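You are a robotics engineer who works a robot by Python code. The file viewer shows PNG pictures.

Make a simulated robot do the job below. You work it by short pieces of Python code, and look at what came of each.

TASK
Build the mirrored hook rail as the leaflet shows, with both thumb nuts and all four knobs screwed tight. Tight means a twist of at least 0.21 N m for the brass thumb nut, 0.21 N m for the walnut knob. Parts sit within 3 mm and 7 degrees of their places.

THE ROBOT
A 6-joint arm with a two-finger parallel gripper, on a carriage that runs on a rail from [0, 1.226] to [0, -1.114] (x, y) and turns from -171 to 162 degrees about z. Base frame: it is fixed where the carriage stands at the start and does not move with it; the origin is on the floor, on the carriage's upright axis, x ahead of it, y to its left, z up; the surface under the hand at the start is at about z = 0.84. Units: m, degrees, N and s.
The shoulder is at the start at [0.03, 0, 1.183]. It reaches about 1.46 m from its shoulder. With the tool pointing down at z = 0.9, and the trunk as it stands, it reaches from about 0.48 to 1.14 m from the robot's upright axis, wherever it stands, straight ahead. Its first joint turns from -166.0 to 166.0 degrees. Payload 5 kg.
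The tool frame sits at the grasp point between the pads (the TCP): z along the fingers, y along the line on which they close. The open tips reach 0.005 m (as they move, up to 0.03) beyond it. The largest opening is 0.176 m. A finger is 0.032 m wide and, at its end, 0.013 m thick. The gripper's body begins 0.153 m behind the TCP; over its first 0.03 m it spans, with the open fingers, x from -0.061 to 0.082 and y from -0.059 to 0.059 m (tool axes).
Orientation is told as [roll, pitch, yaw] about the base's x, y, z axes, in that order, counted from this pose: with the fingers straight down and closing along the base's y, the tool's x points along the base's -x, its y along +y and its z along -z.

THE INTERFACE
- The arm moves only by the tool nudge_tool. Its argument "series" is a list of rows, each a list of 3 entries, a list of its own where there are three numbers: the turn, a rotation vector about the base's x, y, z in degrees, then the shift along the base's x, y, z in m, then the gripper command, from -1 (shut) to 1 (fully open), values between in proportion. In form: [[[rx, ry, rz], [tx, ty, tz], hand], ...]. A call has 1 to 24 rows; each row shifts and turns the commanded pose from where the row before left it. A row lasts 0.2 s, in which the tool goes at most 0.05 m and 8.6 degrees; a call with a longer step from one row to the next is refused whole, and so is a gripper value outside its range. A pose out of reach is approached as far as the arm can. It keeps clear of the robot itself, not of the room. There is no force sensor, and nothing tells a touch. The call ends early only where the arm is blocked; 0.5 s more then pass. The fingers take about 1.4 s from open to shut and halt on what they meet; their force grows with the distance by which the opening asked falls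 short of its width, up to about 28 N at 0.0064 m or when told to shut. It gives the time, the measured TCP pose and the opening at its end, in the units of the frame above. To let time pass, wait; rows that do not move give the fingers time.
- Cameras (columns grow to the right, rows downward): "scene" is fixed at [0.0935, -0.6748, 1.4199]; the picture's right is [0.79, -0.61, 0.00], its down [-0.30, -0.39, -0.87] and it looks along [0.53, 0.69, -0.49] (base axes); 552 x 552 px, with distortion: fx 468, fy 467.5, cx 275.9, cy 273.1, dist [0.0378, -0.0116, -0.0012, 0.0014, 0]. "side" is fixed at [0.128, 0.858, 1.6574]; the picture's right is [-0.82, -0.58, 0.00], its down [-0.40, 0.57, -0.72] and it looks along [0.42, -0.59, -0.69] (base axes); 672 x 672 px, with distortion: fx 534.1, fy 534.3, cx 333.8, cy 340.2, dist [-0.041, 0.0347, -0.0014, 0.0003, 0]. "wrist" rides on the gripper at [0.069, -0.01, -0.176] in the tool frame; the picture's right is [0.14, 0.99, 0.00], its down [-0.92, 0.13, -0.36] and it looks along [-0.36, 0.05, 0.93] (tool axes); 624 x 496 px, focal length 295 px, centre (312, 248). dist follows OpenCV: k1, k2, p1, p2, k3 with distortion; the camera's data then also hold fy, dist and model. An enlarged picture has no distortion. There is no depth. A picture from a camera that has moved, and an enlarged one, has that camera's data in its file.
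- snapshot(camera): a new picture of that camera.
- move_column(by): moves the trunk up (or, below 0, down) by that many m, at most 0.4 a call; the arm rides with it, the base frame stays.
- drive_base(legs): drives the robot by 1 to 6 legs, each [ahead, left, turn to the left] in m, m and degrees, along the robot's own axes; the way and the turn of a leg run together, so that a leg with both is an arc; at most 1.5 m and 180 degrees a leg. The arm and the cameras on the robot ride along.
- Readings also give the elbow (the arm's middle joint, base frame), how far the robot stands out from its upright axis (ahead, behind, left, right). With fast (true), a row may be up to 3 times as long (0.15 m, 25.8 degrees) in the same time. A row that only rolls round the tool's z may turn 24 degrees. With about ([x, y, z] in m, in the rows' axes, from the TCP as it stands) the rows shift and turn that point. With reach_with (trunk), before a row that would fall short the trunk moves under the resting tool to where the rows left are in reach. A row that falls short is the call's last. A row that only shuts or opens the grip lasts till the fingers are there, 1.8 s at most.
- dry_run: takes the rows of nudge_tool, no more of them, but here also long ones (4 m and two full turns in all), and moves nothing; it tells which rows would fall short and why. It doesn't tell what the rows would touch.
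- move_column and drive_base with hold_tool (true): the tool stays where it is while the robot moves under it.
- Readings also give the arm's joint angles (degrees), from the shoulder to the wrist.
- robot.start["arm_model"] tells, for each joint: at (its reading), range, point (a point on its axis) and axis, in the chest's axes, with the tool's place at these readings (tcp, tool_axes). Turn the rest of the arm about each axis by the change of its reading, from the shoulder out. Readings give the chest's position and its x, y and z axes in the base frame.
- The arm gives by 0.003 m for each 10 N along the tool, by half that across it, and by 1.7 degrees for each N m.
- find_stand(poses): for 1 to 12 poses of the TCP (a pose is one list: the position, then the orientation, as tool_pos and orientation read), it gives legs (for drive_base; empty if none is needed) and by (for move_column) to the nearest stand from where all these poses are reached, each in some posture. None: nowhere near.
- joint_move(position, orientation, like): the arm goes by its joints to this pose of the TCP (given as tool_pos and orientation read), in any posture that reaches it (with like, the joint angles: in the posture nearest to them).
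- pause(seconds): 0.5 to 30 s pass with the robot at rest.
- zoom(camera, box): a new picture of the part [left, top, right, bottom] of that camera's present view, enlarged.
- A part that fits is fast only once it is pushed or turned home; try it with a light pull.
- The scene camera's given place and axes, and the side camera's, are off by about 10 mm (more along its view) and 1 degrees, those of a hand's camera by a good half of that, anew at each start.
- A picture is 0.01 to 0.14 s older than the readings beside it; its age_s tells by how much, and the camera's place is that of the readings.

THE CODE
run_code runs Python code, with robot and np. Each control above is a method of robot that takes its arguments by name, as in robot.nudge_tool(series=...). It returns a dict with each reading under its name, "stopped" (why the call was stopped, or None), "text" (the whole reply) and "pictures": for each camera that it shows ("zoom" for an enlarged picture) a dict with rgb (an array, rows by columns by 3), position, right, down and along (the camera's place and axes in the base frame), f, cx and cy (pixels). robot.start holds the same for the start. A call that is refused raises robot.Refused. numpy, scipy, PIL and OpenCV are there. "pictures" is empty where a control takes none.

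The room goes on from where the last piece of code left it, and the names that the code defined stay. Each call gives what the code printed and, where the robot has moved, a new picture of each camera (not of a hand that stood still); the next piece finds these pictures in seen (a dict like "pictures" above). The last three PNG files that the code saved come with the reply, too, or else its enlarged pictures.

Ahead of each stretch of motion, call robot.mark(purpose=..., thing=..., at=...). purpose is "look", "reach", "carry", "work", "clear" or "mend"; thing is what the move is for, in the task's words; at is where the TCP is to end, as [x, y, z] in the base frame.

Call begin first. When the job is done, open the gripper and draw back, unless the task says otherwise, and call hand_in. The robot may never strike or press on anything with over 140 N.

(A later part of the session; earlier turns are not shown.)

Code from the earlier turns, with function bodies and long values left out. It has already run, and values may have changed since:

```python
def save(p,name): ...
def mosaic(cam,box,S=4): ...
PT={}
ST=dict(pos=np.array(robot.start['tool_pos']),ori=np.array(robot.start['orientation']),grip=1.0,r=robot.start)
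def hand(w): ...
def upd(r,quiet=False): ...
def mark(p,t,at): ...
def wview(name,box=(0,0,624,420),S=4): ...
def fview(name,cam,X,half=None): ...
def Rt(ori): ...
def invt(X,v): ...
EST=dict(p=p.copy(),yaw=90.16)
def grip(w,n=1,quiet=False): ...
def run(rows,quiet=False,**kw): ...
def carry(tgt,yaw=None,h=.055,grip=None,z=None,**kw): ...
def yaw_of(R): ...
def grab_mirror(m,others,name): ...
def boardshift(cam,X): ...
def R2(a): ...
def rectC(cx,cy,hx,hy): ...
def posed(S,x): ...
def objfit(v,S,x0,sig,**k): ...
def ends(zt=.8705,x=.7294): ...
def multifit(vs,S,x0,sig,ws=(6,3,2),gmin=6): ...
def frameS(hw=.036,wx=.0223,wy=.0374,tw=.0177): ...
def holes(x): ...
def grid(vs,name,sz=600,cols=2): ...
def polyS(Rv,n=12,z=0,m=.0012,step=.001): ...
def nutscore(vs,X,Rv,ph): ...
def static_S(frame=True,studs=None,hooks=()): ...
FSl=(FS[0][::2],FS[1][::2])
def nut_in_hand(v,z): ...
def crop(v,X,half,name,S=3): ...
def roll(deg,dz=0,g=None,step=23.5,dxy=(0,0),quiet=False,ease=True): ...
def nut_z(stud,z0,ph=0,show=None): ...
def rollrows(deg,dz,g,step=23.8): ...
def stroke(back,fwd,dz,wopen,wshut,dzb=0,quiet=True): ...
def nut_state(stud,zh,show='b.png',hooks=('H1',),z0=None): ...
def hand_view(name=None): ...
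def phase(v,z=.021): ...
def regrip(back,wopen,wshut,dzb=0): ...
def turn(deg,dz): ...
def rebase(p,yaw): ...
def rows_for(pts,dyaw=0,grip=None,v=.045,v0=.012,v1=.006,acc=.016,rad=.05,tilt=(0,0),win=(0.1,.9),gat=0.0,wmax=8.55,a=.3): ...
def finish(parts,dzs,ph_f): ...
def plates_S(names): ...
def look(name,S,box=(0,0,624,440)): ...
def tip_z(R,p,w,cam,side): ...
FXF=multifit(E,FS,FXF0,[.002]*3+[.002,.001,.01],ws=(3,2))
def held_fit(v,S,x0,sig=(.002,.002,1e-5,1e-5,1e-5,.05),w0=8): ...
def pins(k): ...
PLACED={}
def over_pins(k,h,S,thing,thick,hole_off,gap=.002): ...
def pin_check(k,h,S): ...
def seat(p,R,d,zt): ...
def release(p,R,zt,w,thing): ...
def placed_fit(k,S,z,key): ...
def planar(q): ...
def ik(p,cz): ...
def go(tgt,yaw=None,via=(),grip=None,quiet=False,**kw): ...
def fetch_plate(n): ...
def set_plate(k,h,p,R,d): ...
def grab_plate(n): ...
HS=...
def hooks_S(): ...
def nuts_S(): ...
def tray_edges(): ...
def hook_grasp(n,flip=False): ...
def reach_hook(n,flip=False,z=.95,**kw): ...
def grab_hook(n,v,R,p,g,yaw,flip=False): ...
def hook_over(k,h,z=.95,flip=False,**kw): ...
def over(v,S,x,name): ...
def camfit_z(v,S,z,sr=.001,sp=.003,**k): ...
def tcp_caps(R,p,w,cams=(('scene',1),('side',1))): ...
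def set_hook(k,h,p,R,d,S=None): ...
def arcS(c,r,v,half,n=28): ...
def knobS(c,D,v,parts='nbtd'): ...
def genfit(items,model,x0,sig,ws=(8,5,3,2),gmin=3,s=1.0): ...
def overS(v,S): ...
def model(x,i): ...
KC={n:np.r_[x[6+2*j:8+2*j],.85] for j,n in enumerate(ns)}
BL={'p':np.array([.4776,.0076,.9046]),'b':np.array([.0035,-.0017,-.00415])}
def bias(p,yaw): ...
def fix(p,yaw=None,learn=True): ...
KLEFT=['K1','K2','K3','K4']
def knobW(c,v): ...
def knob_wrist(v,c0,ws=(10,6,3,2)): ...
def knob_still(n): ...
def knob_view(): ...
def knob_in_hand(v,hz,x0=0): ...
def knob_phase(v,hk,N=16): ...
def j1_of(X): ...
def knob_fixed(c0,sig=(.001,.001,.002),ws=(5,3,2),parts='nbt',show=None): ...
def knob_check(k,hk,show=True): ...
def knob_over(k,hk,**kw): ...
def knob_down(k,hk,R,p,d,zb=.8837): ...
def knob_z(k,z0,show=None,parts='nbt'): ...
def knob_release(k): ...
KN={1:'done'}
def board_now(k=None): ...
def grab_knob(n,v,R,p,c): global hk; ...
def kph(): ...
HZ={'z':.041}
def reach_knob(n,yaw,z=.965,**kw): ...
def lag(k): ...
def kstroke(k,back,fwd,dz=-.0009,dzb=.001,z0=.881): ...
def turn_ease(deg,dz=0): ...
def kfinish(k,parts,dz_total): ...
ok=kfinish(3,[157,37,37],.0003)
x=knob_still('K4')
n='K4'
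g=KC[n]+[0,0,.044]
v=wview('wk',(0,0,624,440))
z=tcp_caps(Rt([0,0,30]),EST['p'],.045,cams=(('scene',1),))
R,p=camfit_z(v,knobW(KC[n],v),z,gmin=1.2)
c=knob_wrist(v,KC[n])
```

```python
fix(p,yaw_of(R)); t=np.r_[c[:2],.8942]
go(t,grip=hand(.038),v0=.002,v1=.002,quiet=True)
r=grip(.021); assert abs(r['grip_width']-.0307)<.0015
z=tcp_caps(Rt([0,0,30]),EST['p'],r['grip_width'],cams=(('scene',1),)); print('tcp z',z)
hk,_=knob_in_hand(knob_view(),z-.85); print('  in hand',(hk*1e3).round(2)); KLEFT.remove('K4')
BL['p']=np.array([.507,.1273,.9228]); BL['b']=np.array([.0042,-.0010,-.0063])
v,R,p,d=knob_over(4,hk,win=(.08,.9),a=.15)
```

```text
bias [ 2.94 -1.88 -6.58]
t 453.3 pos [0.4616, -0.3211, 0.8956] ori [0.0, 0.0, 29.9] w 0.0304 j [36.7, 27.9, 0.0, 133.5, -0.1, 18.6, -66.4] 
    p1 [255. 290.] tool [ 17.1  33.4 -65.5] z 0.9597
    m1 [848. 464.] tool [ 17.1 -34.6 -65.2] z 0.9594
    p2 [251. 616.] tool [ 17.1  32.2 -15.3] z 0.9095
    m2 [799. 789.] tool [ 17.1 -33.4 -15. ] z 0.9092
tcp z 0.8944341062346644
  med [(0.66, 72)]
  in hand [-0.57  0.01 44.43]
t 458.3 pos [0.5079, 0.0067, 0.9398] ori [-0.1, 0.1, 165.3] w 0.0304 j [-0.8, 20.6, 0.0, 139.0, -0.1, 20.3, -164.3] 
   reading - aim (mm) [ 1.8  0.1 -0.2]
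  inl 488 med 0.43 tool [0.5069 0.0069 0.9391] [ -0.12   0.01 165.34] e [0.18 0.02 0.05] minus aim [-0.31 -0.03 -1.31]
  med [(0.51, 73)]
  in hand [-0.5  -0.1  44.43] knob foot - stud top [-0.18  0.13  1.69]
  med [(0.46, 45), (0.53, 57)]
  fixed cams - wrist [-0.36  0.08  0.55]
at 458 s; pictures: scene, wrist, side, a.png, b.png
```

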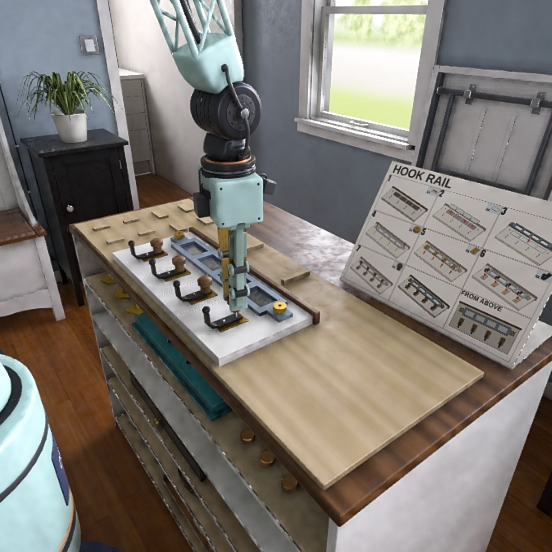

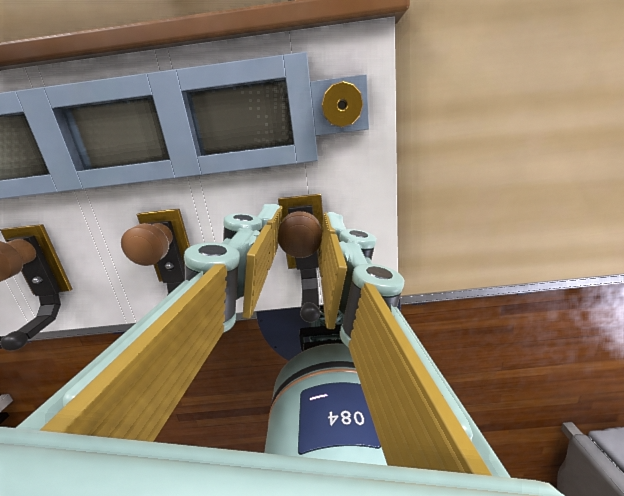

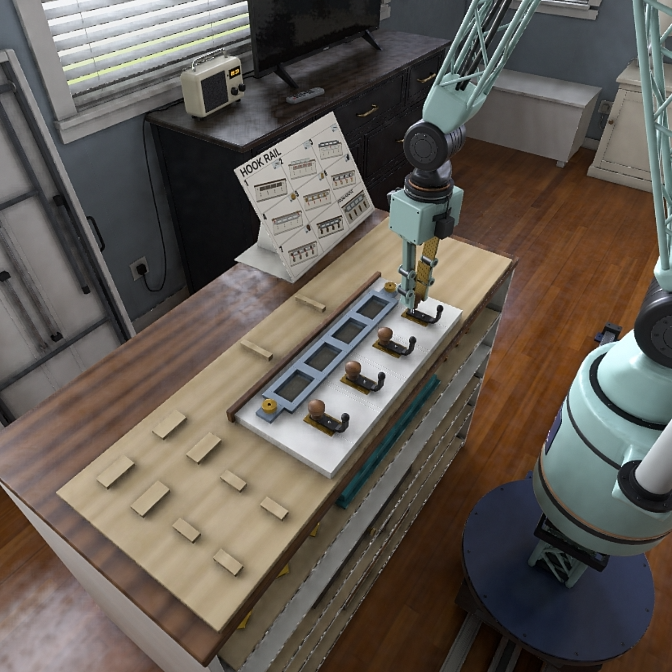

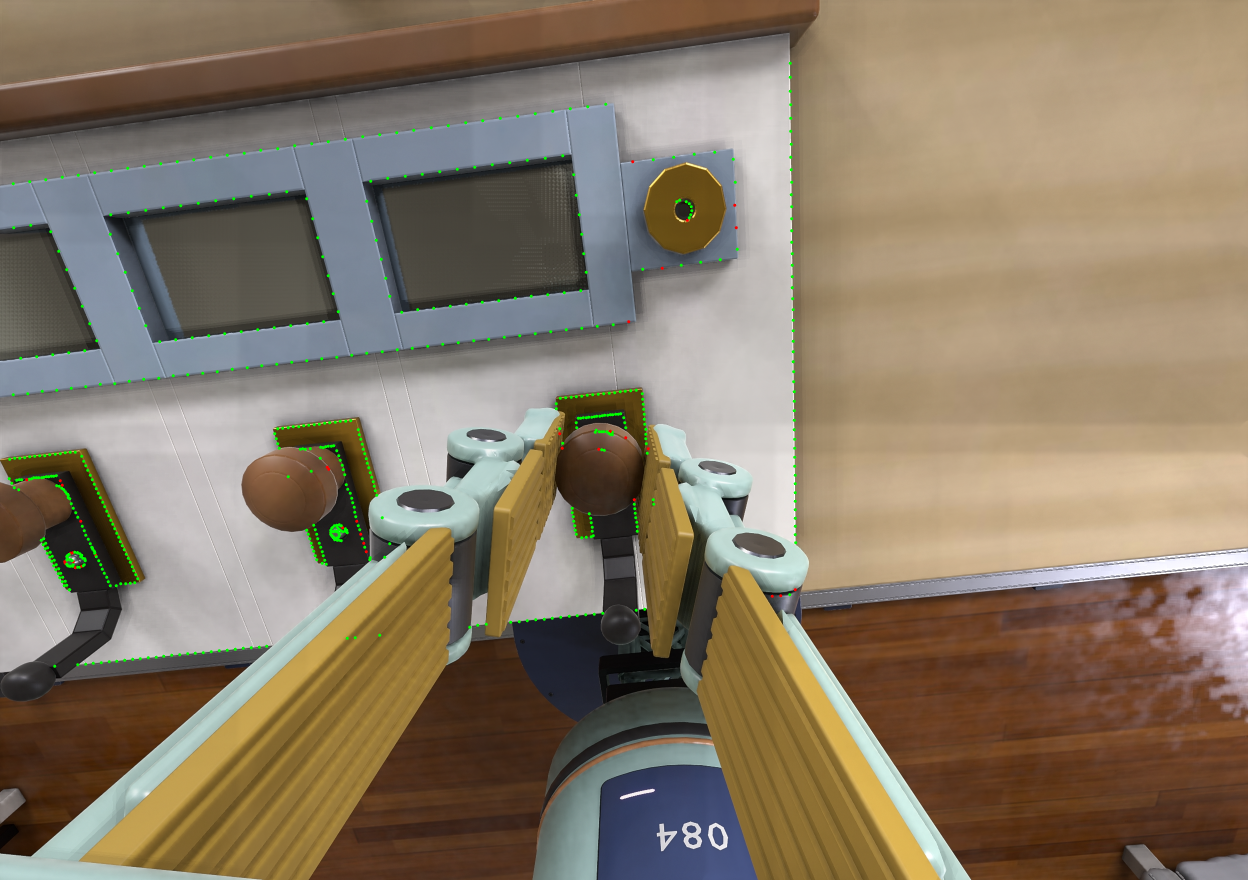

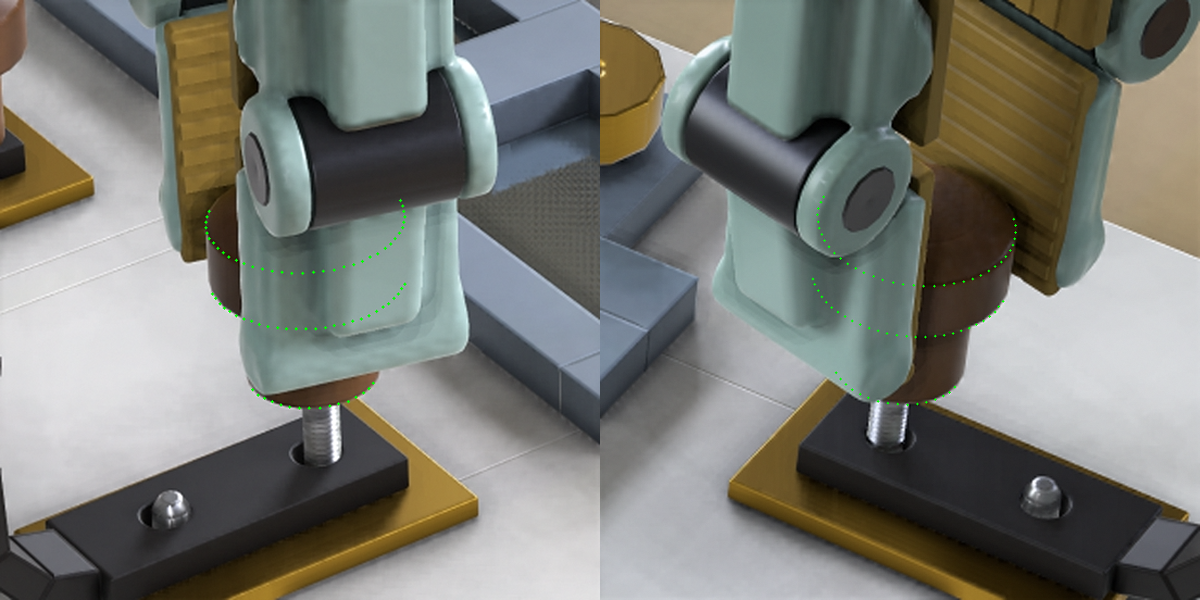

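```python
k=4; T=PT['T4t']
v,R,p,d=knob_down(k,hk,R,p,d,zb=.8827)
assert d[2]<-.0082 and np.abs(d[:2]).max()<.001
fix(p,yaw_of(R),learn=False); HZ['z']=hk[2]
mark('work','walnut knob',np.r_[T[:2],.8797+hk[2]])
a=kph(); r=turn(333,-.0010); upd(r); print(a,kph(),HZ); lag(4)
knob_z(k,.883,'b.png')
```

```text
bias [ 3.76 -1.58 -7.49]
t 459.8 pos [0.5075, 0.0066, 0.9286] ori [-0.1, 0.1, 165.3] w 0.0304 j [-0.8, 21.8, 0.0, 139.4, -0.2, 18.7, -164.2] 
   reading - aim (mm) [ 0.4 -0.2  1.5]
  inl 467 med 0.53 tool [0.5073 0.0068 0.9281] [ -0.05   0.02 165.35] e [0.2  0.01 0.07] minus aim [ 0.13 -0.03  1.01]
  med [(0.57, 71)]
  in hand [-0.35 -0.11 44.43] knob foot - stud top [ 0.27 -0.11 -9.29]
  med [(0.7, 48), (0.61, 57)]
  fixed cams - wrist [-0.45 -0.13 -0.05] gap to hook 3.96
  med [(0.36, 73)]
t 464.2 pos [0.5079, 0.0055, 0.9277] ori [0.1, 0.1, -167.7] w 0.0304 j [-0.9, 21.9, 0.0, 139.5, -0.3, 18.6, 168.9] 
  med [(0.37, 74)]
7.0 -7.5 {'z': np.float64(0.042840689127912834)}
  inl 344 med 0.49 tool [0.5073 0.0068 0.9272] [  -0.17   -0.18 -167.53] e [0.31 0.31 0.08] minus aim [0.01 0.03 0.06]
   wrist lag 0.11 deg
  gap to hook (mm): scene 3.0 side 3.3 both 3.1
at 464 s; pictures: scene, wrist, side, b.png
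```

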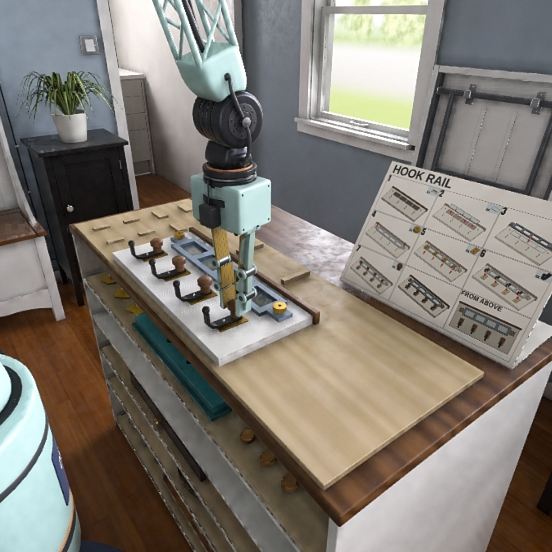

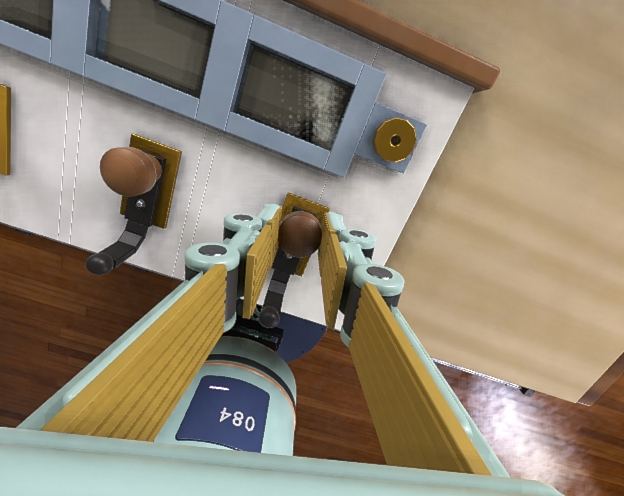

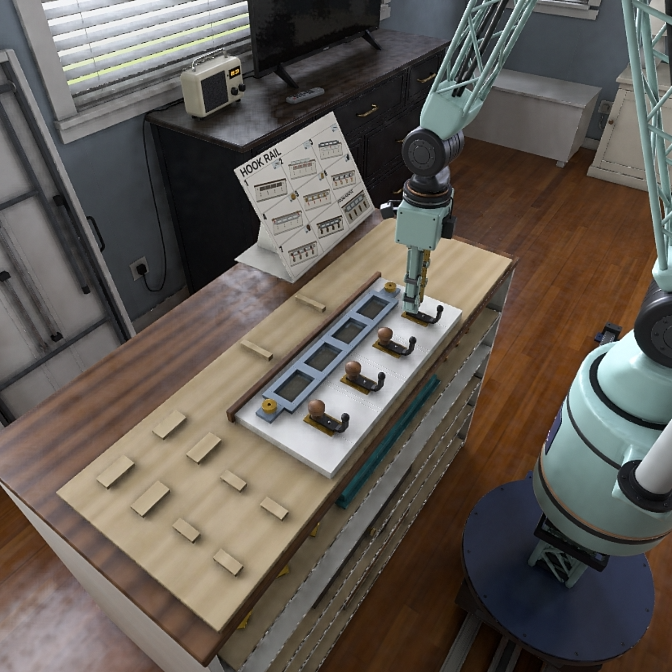

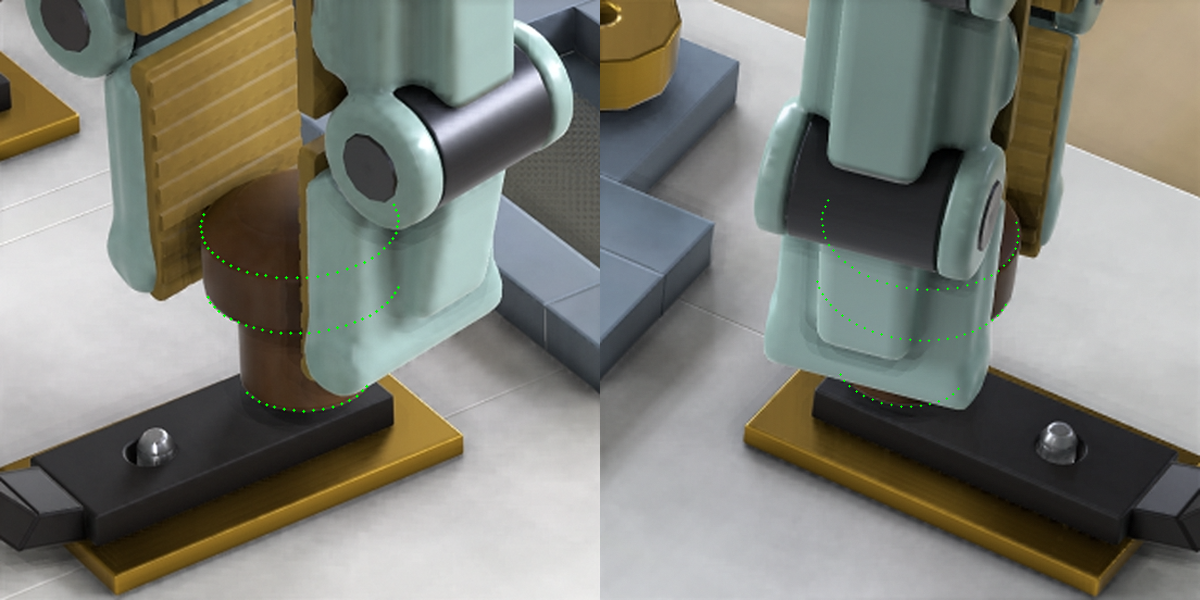

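```python
for i in range(3):
    z,a,b=kstroke(4,337,337,dzb=.0005)
    assert abs((a-b+7.5)%15-7.5)<1.5 or i==2
```

```text
med [(0.3, 70)]
  med [(0.35, 74)]
  inl 334 med 0.56 tool [0.5073 0.0068 0.9258] [  -0.28   -0.24 -167.83] e [0.25 0.14 0.07] minus aim [ 0.08  0.   -0.91]
   wrist lag -0.18 deg
t 474.6 w 0.0312 0.0312 j7 168.5 phase 0.25 -0.25 depth 42.5 None
  gap to hook (mm): scene 2.1 side 2.3 both 2.2
  med [(0.39, 73)]
  med [(0.38, 74)]
  inl 307 med 0.49 tool [0.5071 0.0068 0.9246] [  -0.26   -0.2  -167.99] e [0.05 0.18 0.07] minus aim [-0.18  0.02 -0.85]
   wrist lag -0.35 deg
t 484.8 w 0.0312 0.0312 j7 168.3 phase -7.5 -7.25 depth 42.2 None
  gap to hook (mm): scene 1.2 side 2.6 both 1.3
  med [(0.39, 74)]
  med [(0.39, 74)]
  inl 333 med 0.50 tool [0.5073 0.0069 0.9232] [  -0.19   -0.34 -168.  ] e [ 0.03  0.28 -0.02] minus aim [ 0.05  0.11 -1.02]
   wrist lag -0.35 deg
t 494.8 w 0.0312 0.0312 j7 168.6 phase 0.0 1.75 depth 41.6 None
  gap to hook (mm): scene 0.3 side 1.1 both 0.3
at 495 s; pictures: scene, wrist, side, b.png
```

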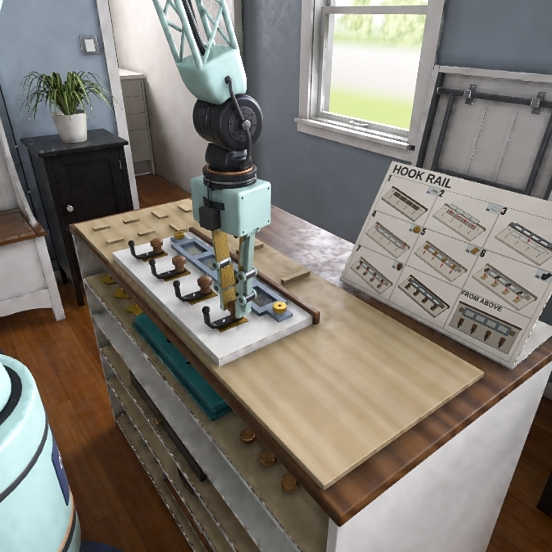

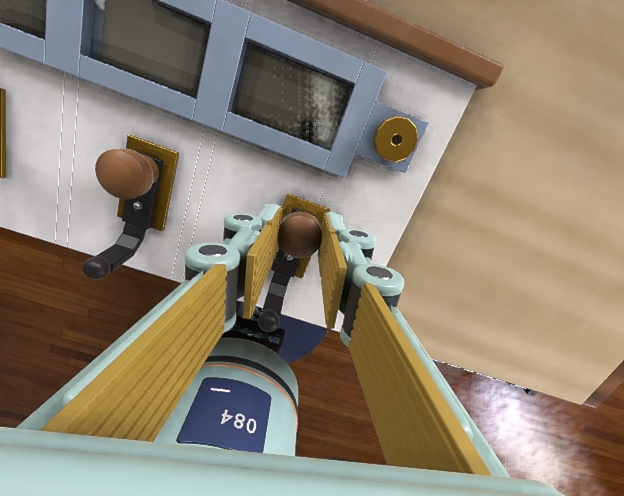

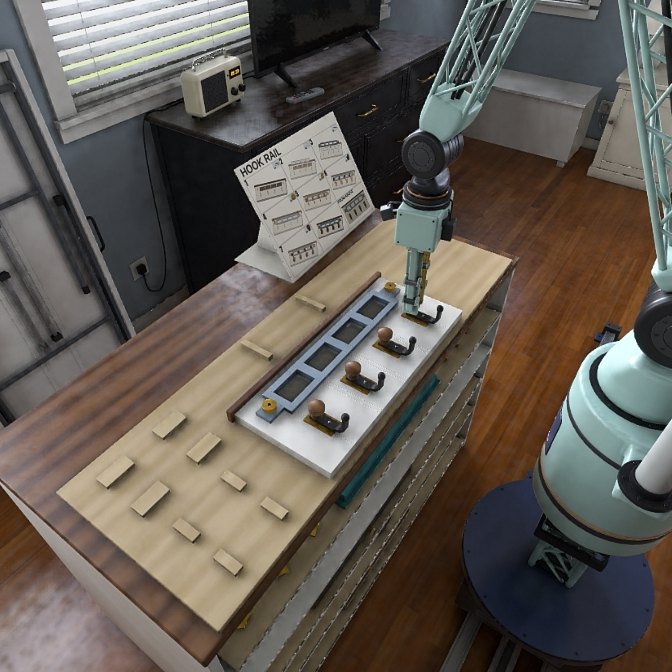

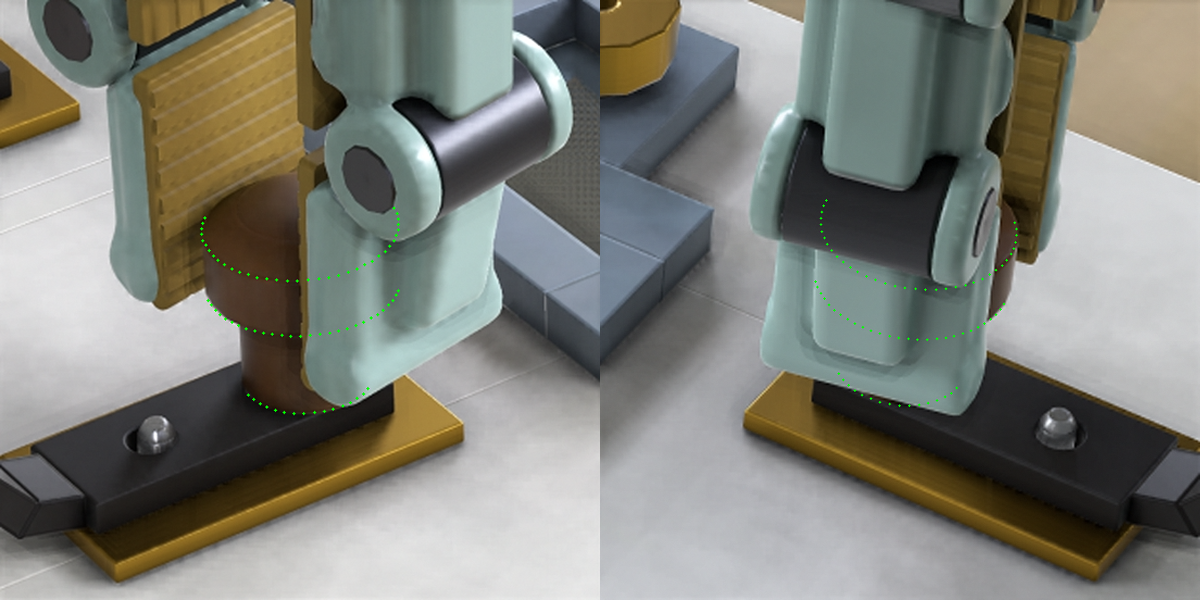

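```python
EST['yaw']-=.43
regrip(240,.039,.021,dzb=.0005)
ok=kfinish(4,[157,37,37],.0003); print(ok,HZ); knob_z(4,.881,'b.png')
```

```text
med [(0.4, 73)]
start 0.0312 1.75
  med [(0.21, 72)]
  inl 287 med 0.35 tool [0.5071 0.0068 0.9227] [ -0.32  -0.13 -84.03] e [-0.01  0.34  0.28] minus aim [-0.11 -0.01 -0.65]
   wrist lag 1.05 deg
502.4 turned 157 w 0.0312 yaw -84.4 j7 86.1 phase -4.0 slipped in part twist ~0.57 N m None
  med [(0.24, 76)]
  inl 259 med 0.49 tool [0.507  0.0065 0.9222] [  -0.28    0.08 -121.6 ] e [0.02 0.16 0.1 ] minus aim [-0.29 -0.22 -1.17]
   wrist lag 0.48 deg
504.0 turned 37 w 0.0312 yaw -121.7 j7 121.6 phase 3.5 STILL twist ~0.23 N m None
True {'z': np.float64(0.041499001309235777)}
  gap to hook (mm): scene -0.1 side 0.4 both 0.1
at 504 s; pictures: scene, wrist, side, b.png
```

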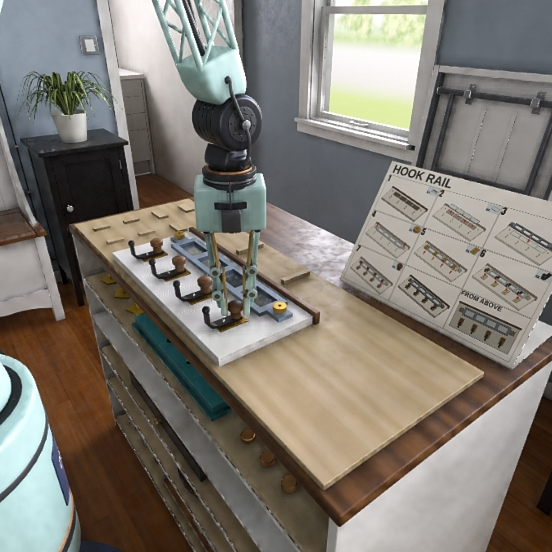

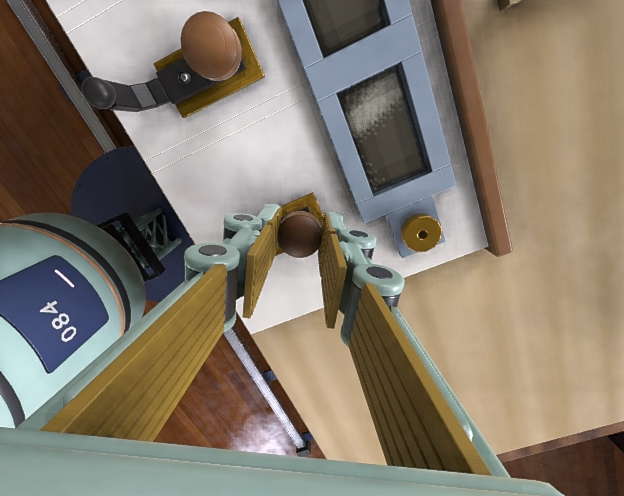

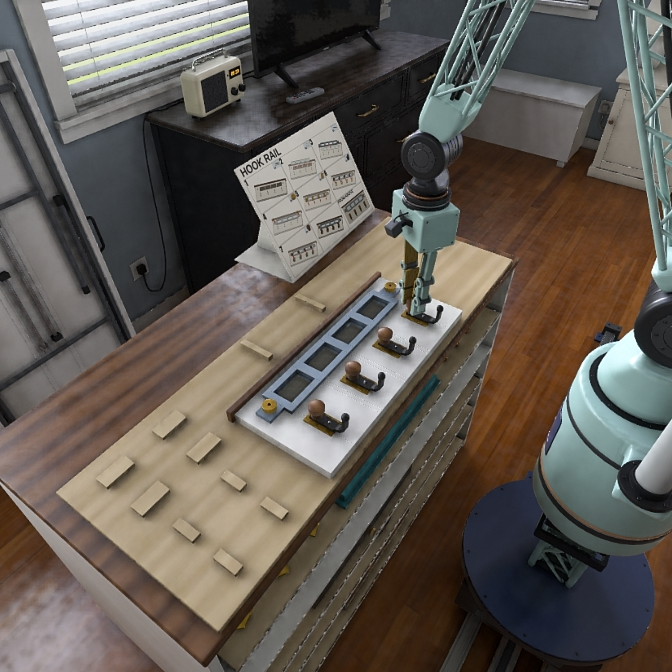

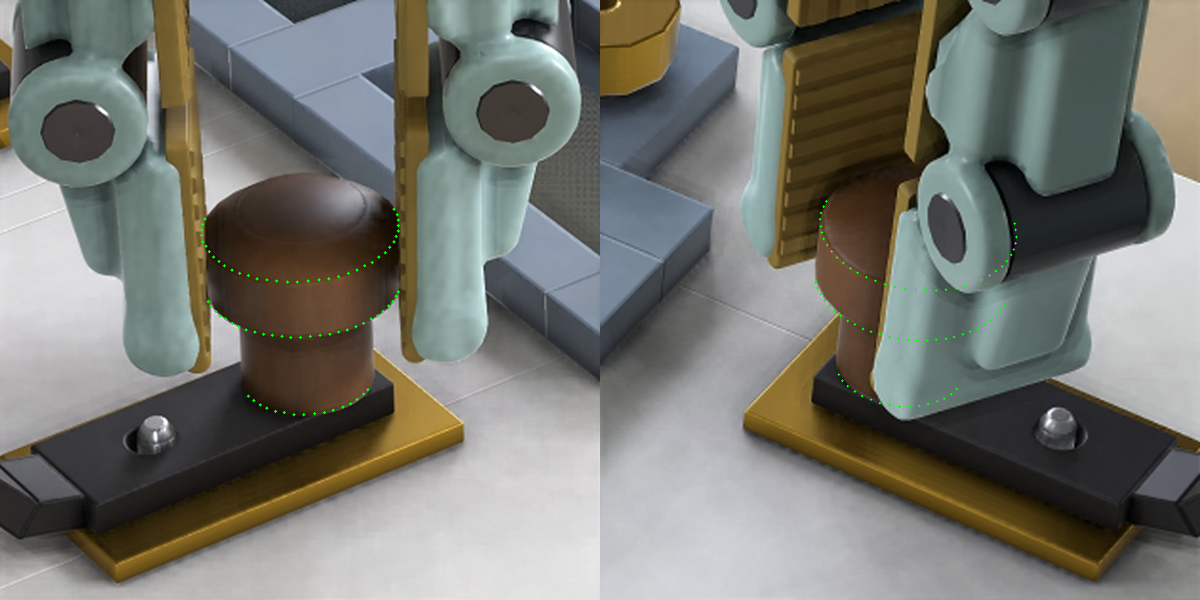

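```python
S=board_now(4); v1,R1,p1=look('wa',S); KN[4]='done'
tgt=np.r_[p1[:2]+[.03,-.06],1.08]; mark('clear','walnut knob',tgt)
r=grip(.045,quiet=True); v2,R2,p2=look('wb',S); print('spring-back',yaw_of(R1)-yaw_of(R2)); fix(p2,yaw_of(R2))
go(tgt,via=[np.r_[p2[:2],1.02]],grip=hand(.09),gat=.45,rad=.04,v0=.008,v1=.006)
ms=mosaic('scene',[105,215,335,375],6); md=mosaic('side',[215,265,475,485],5); save(ms,'a.png'); save(md,'b.png')
```

```text
inl 258 med 0.48 tool [0.507  0.0065 0.9222] [  -0.3     0.07 -121.6 ] e [0.02 0.19 0.1 ] minus aim [-0.28 -0.22 -1.16]
  inl 296 med 0.46 tool [0.507  0.0067 0.9222] [  -0.35   -0.08 -121.68] e [0.18 0.04 0.09] minus aim [-0.27 -0.06 -1.18]
spring-back 0.07961525975318295
  bias [  3.63  -1.66 -10.44]
t 506.6 pos [0.5384, -0.0546, 1.0808] ori [0.1, 0.2, -121.8] w 0.0896 j [6.1, 10.7, 0.0, 127.8, 0.1, 41.3, 115.5] 
   reading - aim (mm) [ 1.4 -1.1  0.8]
at 507 s; pictures: scene, wrist, side, a.png, b.png
```

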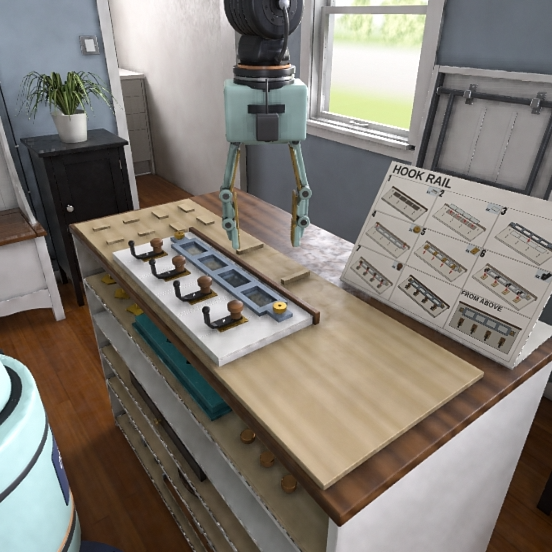

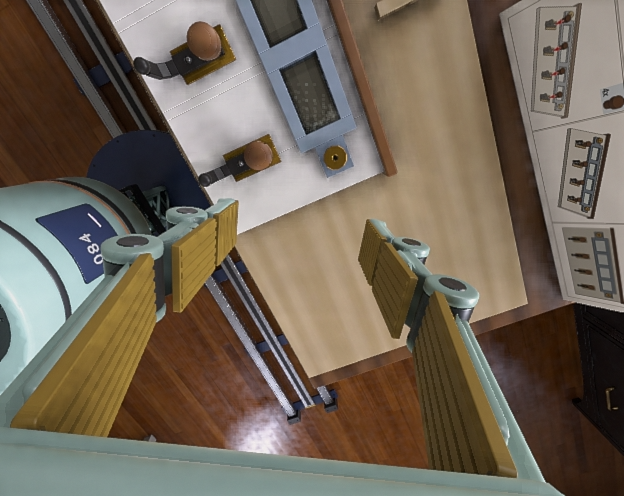

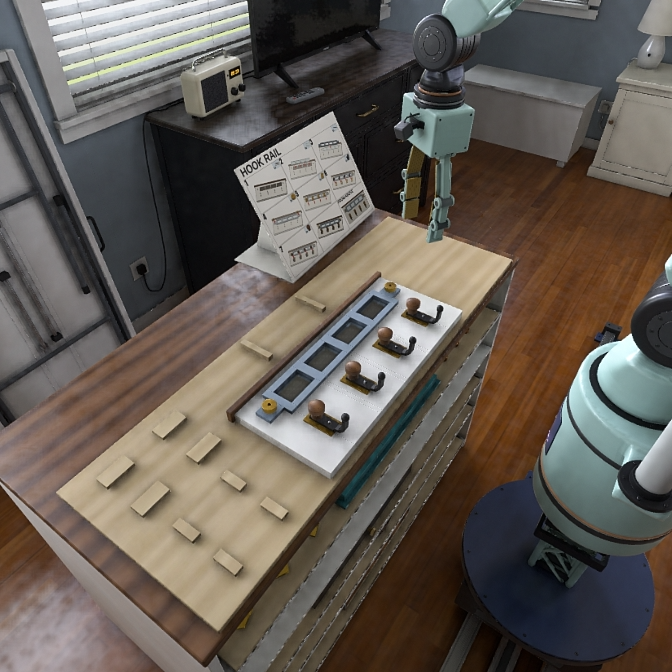

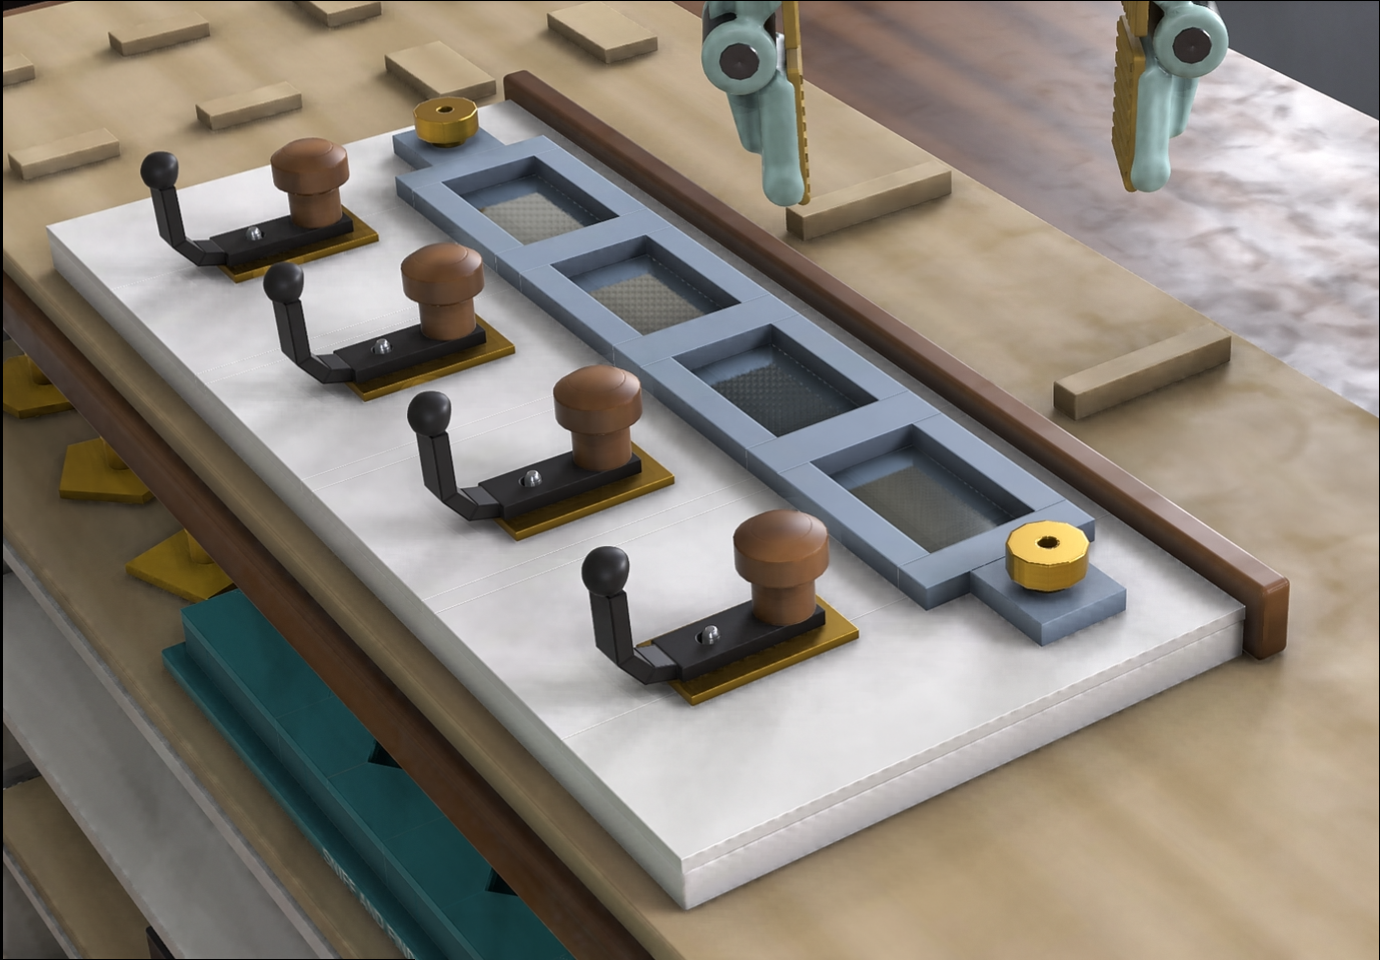

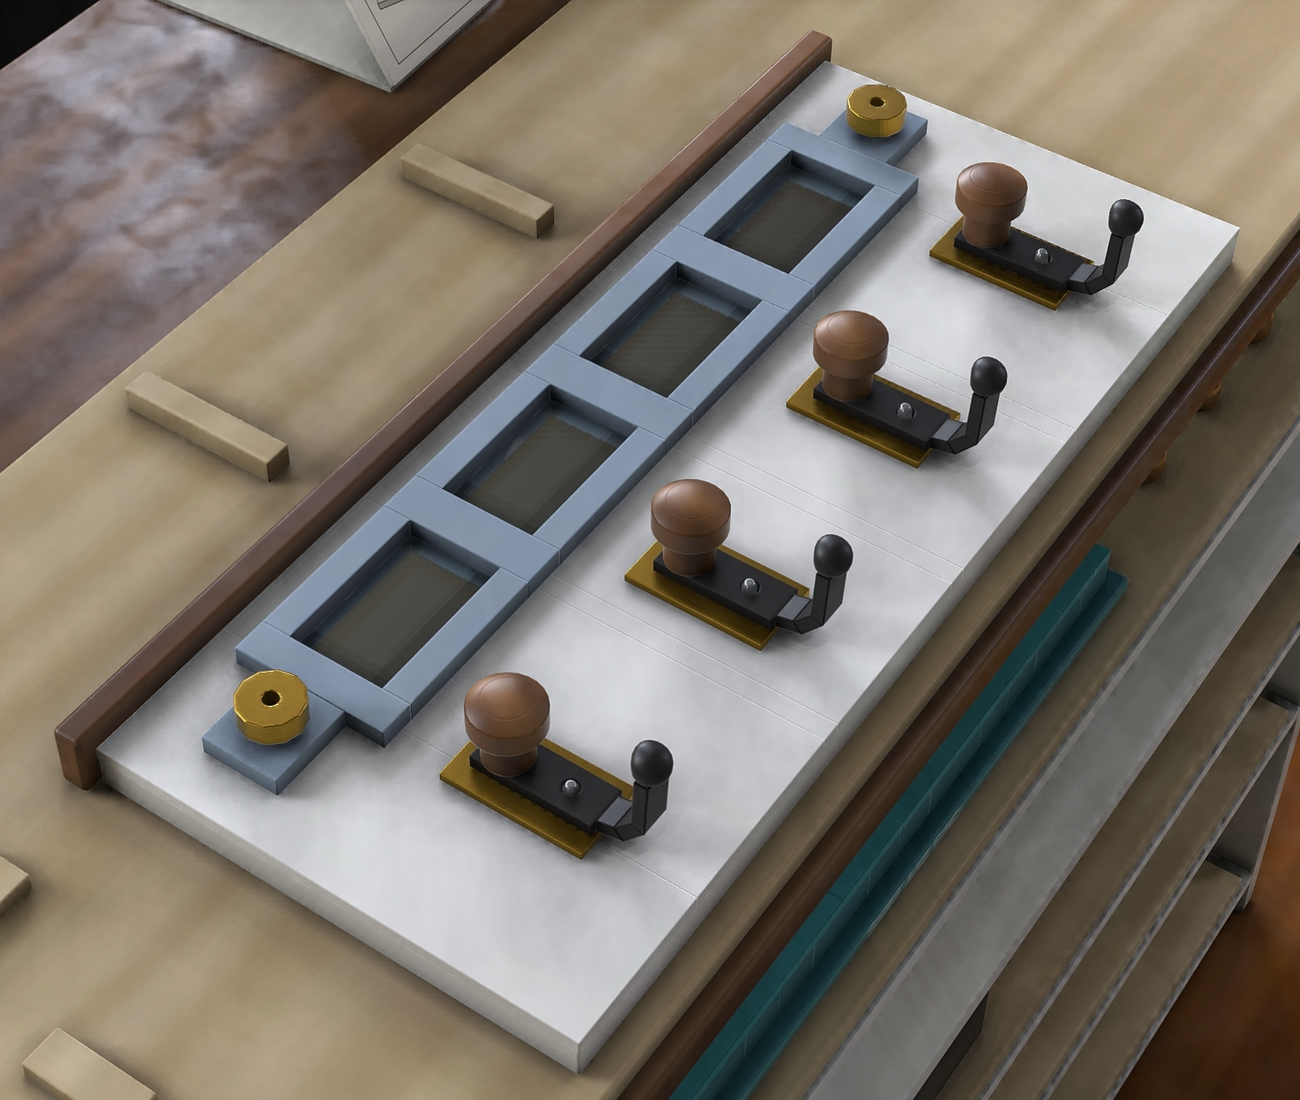

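```python
for k in (1,2,3,4):
    print('station',k)
    T=PT['T%dt'%k]; x=knob_fixed(np.r_[T[:2],.8797]); print('  knob off',((x-np.r_[T[:2],.8797])*1e3).round(2))
    vs=[fview(None,c,pins(k)) for c in('scene','side')]
    m=HS[0][:,0]<.002; xh=multifit(vs,(HS[0][m],HS[1][m]),PLACED['H%d'%k][1],[.002,.002,.002,.01,.01,.05],ws=(4,3,2)); print('  hook off',((xh[:3]-np.r_[pins(k)[:2],.8797])*1e3).round(2))
    key=[q for q in PLACED if q[0]!='H' and np.linalg.norm(PLACED[q][1][:2]-pins(k)[:2])<.01][0]
    xp=multifit(vs,PLACED[key][0],PLACED[key][1],[.002,.002,.002,.01,.01,.05],ws=(4,3,2)); print('  plate off',((xp[:3]-np.r_[pins(k)[:2],.8737])*1e3).round(2))
for s in('Smt','Spt'): nut_z(s,.894)
vs=[fview(None,c,X) for c in('scene','side') for X in(PT['Smt'],PT['Spt'])]
xf=multifit(vs,FSl,FXF,[.002,.002,.002,.01,.01,.02],ws=(4,3,2)); print('frame change',((xf[:3]-FXF[:3])*1e3).round(2))
m=mosaic('scene',[340,155,552,370],5); save(m,'a.png')
```

```text
station 1
  med [(0.55, 76), (0.44, 67)]
  knob off [0.   0.11 0.36]
  fit [0.4929 0.3673 0.8798] [ 0.023  0.027 -0.326] med [0.48, 0.5]
  hook off [-0.04 -0.62  0.06]
  fit [0.4939 0.368  0.8739] [-0.441  0.244  0.555] med [0.24, 0.43]
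  plate off [0.98 0.08 0.16]
station 2
  med [(0.44, 73), (0.7, 73)]
  knob off [-0.02 -0.04  0.31]
  fit [0.4924 0.2474 0.8797] [ 0.028 -0.014  0.058] med [0.65, 0.43]
  hook off [-0.39 -0.28 -0.03]
  fit [0.4933 0.2481 0.8743] [1.283 0.322 0.526] med [0.36, 0.42]
  plate off [0.53 0.34 0.64]
station 3
  med [(0.52, 71), (0.63, 71)]
  knob off [-0.08 -0.23  0.12]
  fit [0.492  0.1276 0.8796] [ 0.014  0.011 -0.311] med [0.54, 0.47]
  hook off [-0.65  0.13 -0.11]
  fit [0.4933 0.1273 0.8742] [1.025 0.175 0.241] med [0.25, 0.31]
  plate off [ 0.57 -0.13  0.51]
station 4
  med [(0.4, 78), (0.42, 73)]
  knob off [-0.12 -0.27  0.17]
  fit [0.492  0.0077 0.8795] [ 1.574  0.151 -0.118] med [0.22, 0.52]
  hook off [-0.63  0.58 -0.21]
  fit [0.4925 0.0074 0.8739] [ 0.027  0.355 -0.684] med [0.41, 0.36]
  plate off [-0.14  0.26  0.2 ]
  nut top z: scene 0.8940 side 0.8940 both 0.8940
  nut top z: scene 0.8946 side 0.8942 both 0.8944
  fit [0.5877 0.1872 0.8789] [-0.011 -0.116 -0.082] med [0.19, 0.2, 0.2, 0.2]
frame change [ 0.05 -0.22 -0.07]
at 507 s; pictures: a.png
```

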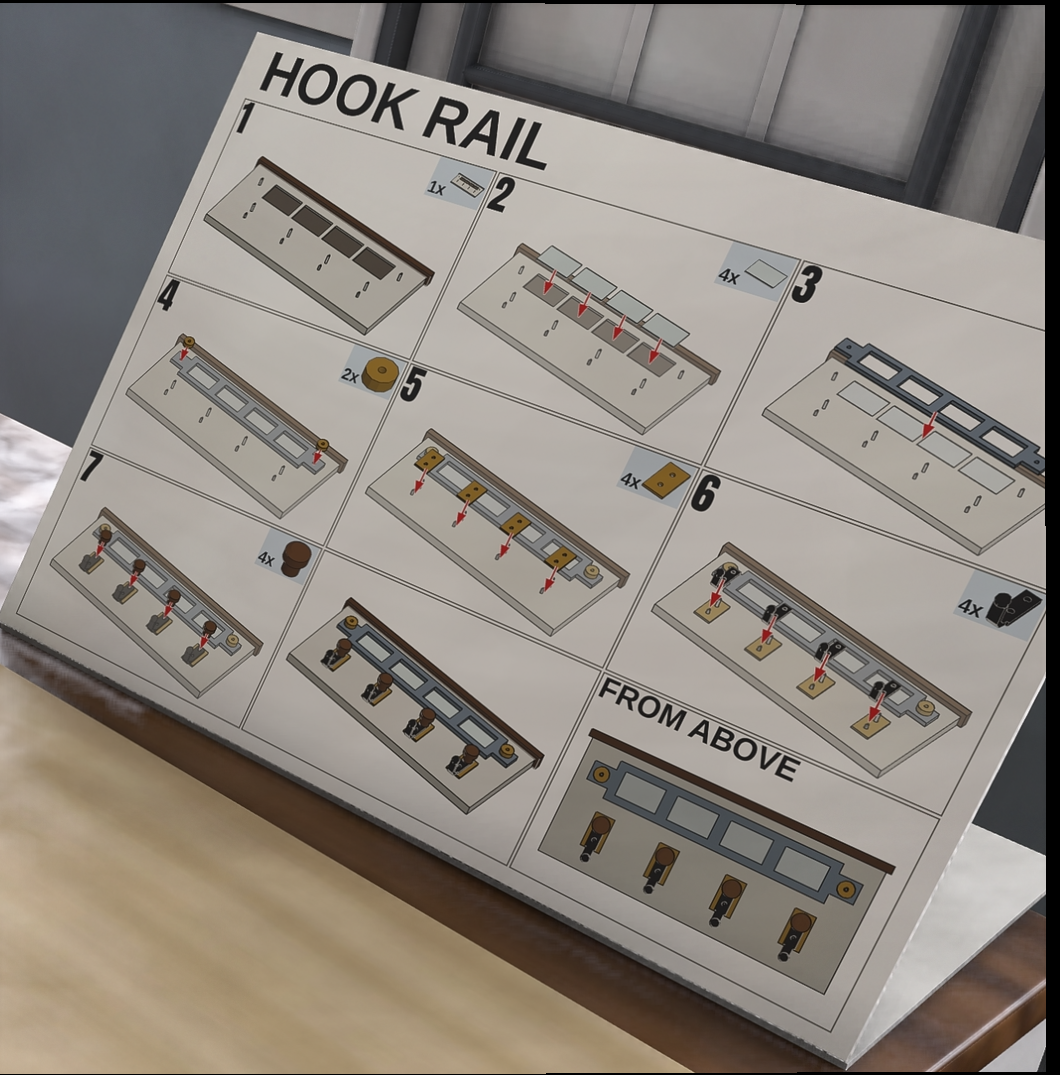

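Request:
hand_in()

```text
Handed in.
```

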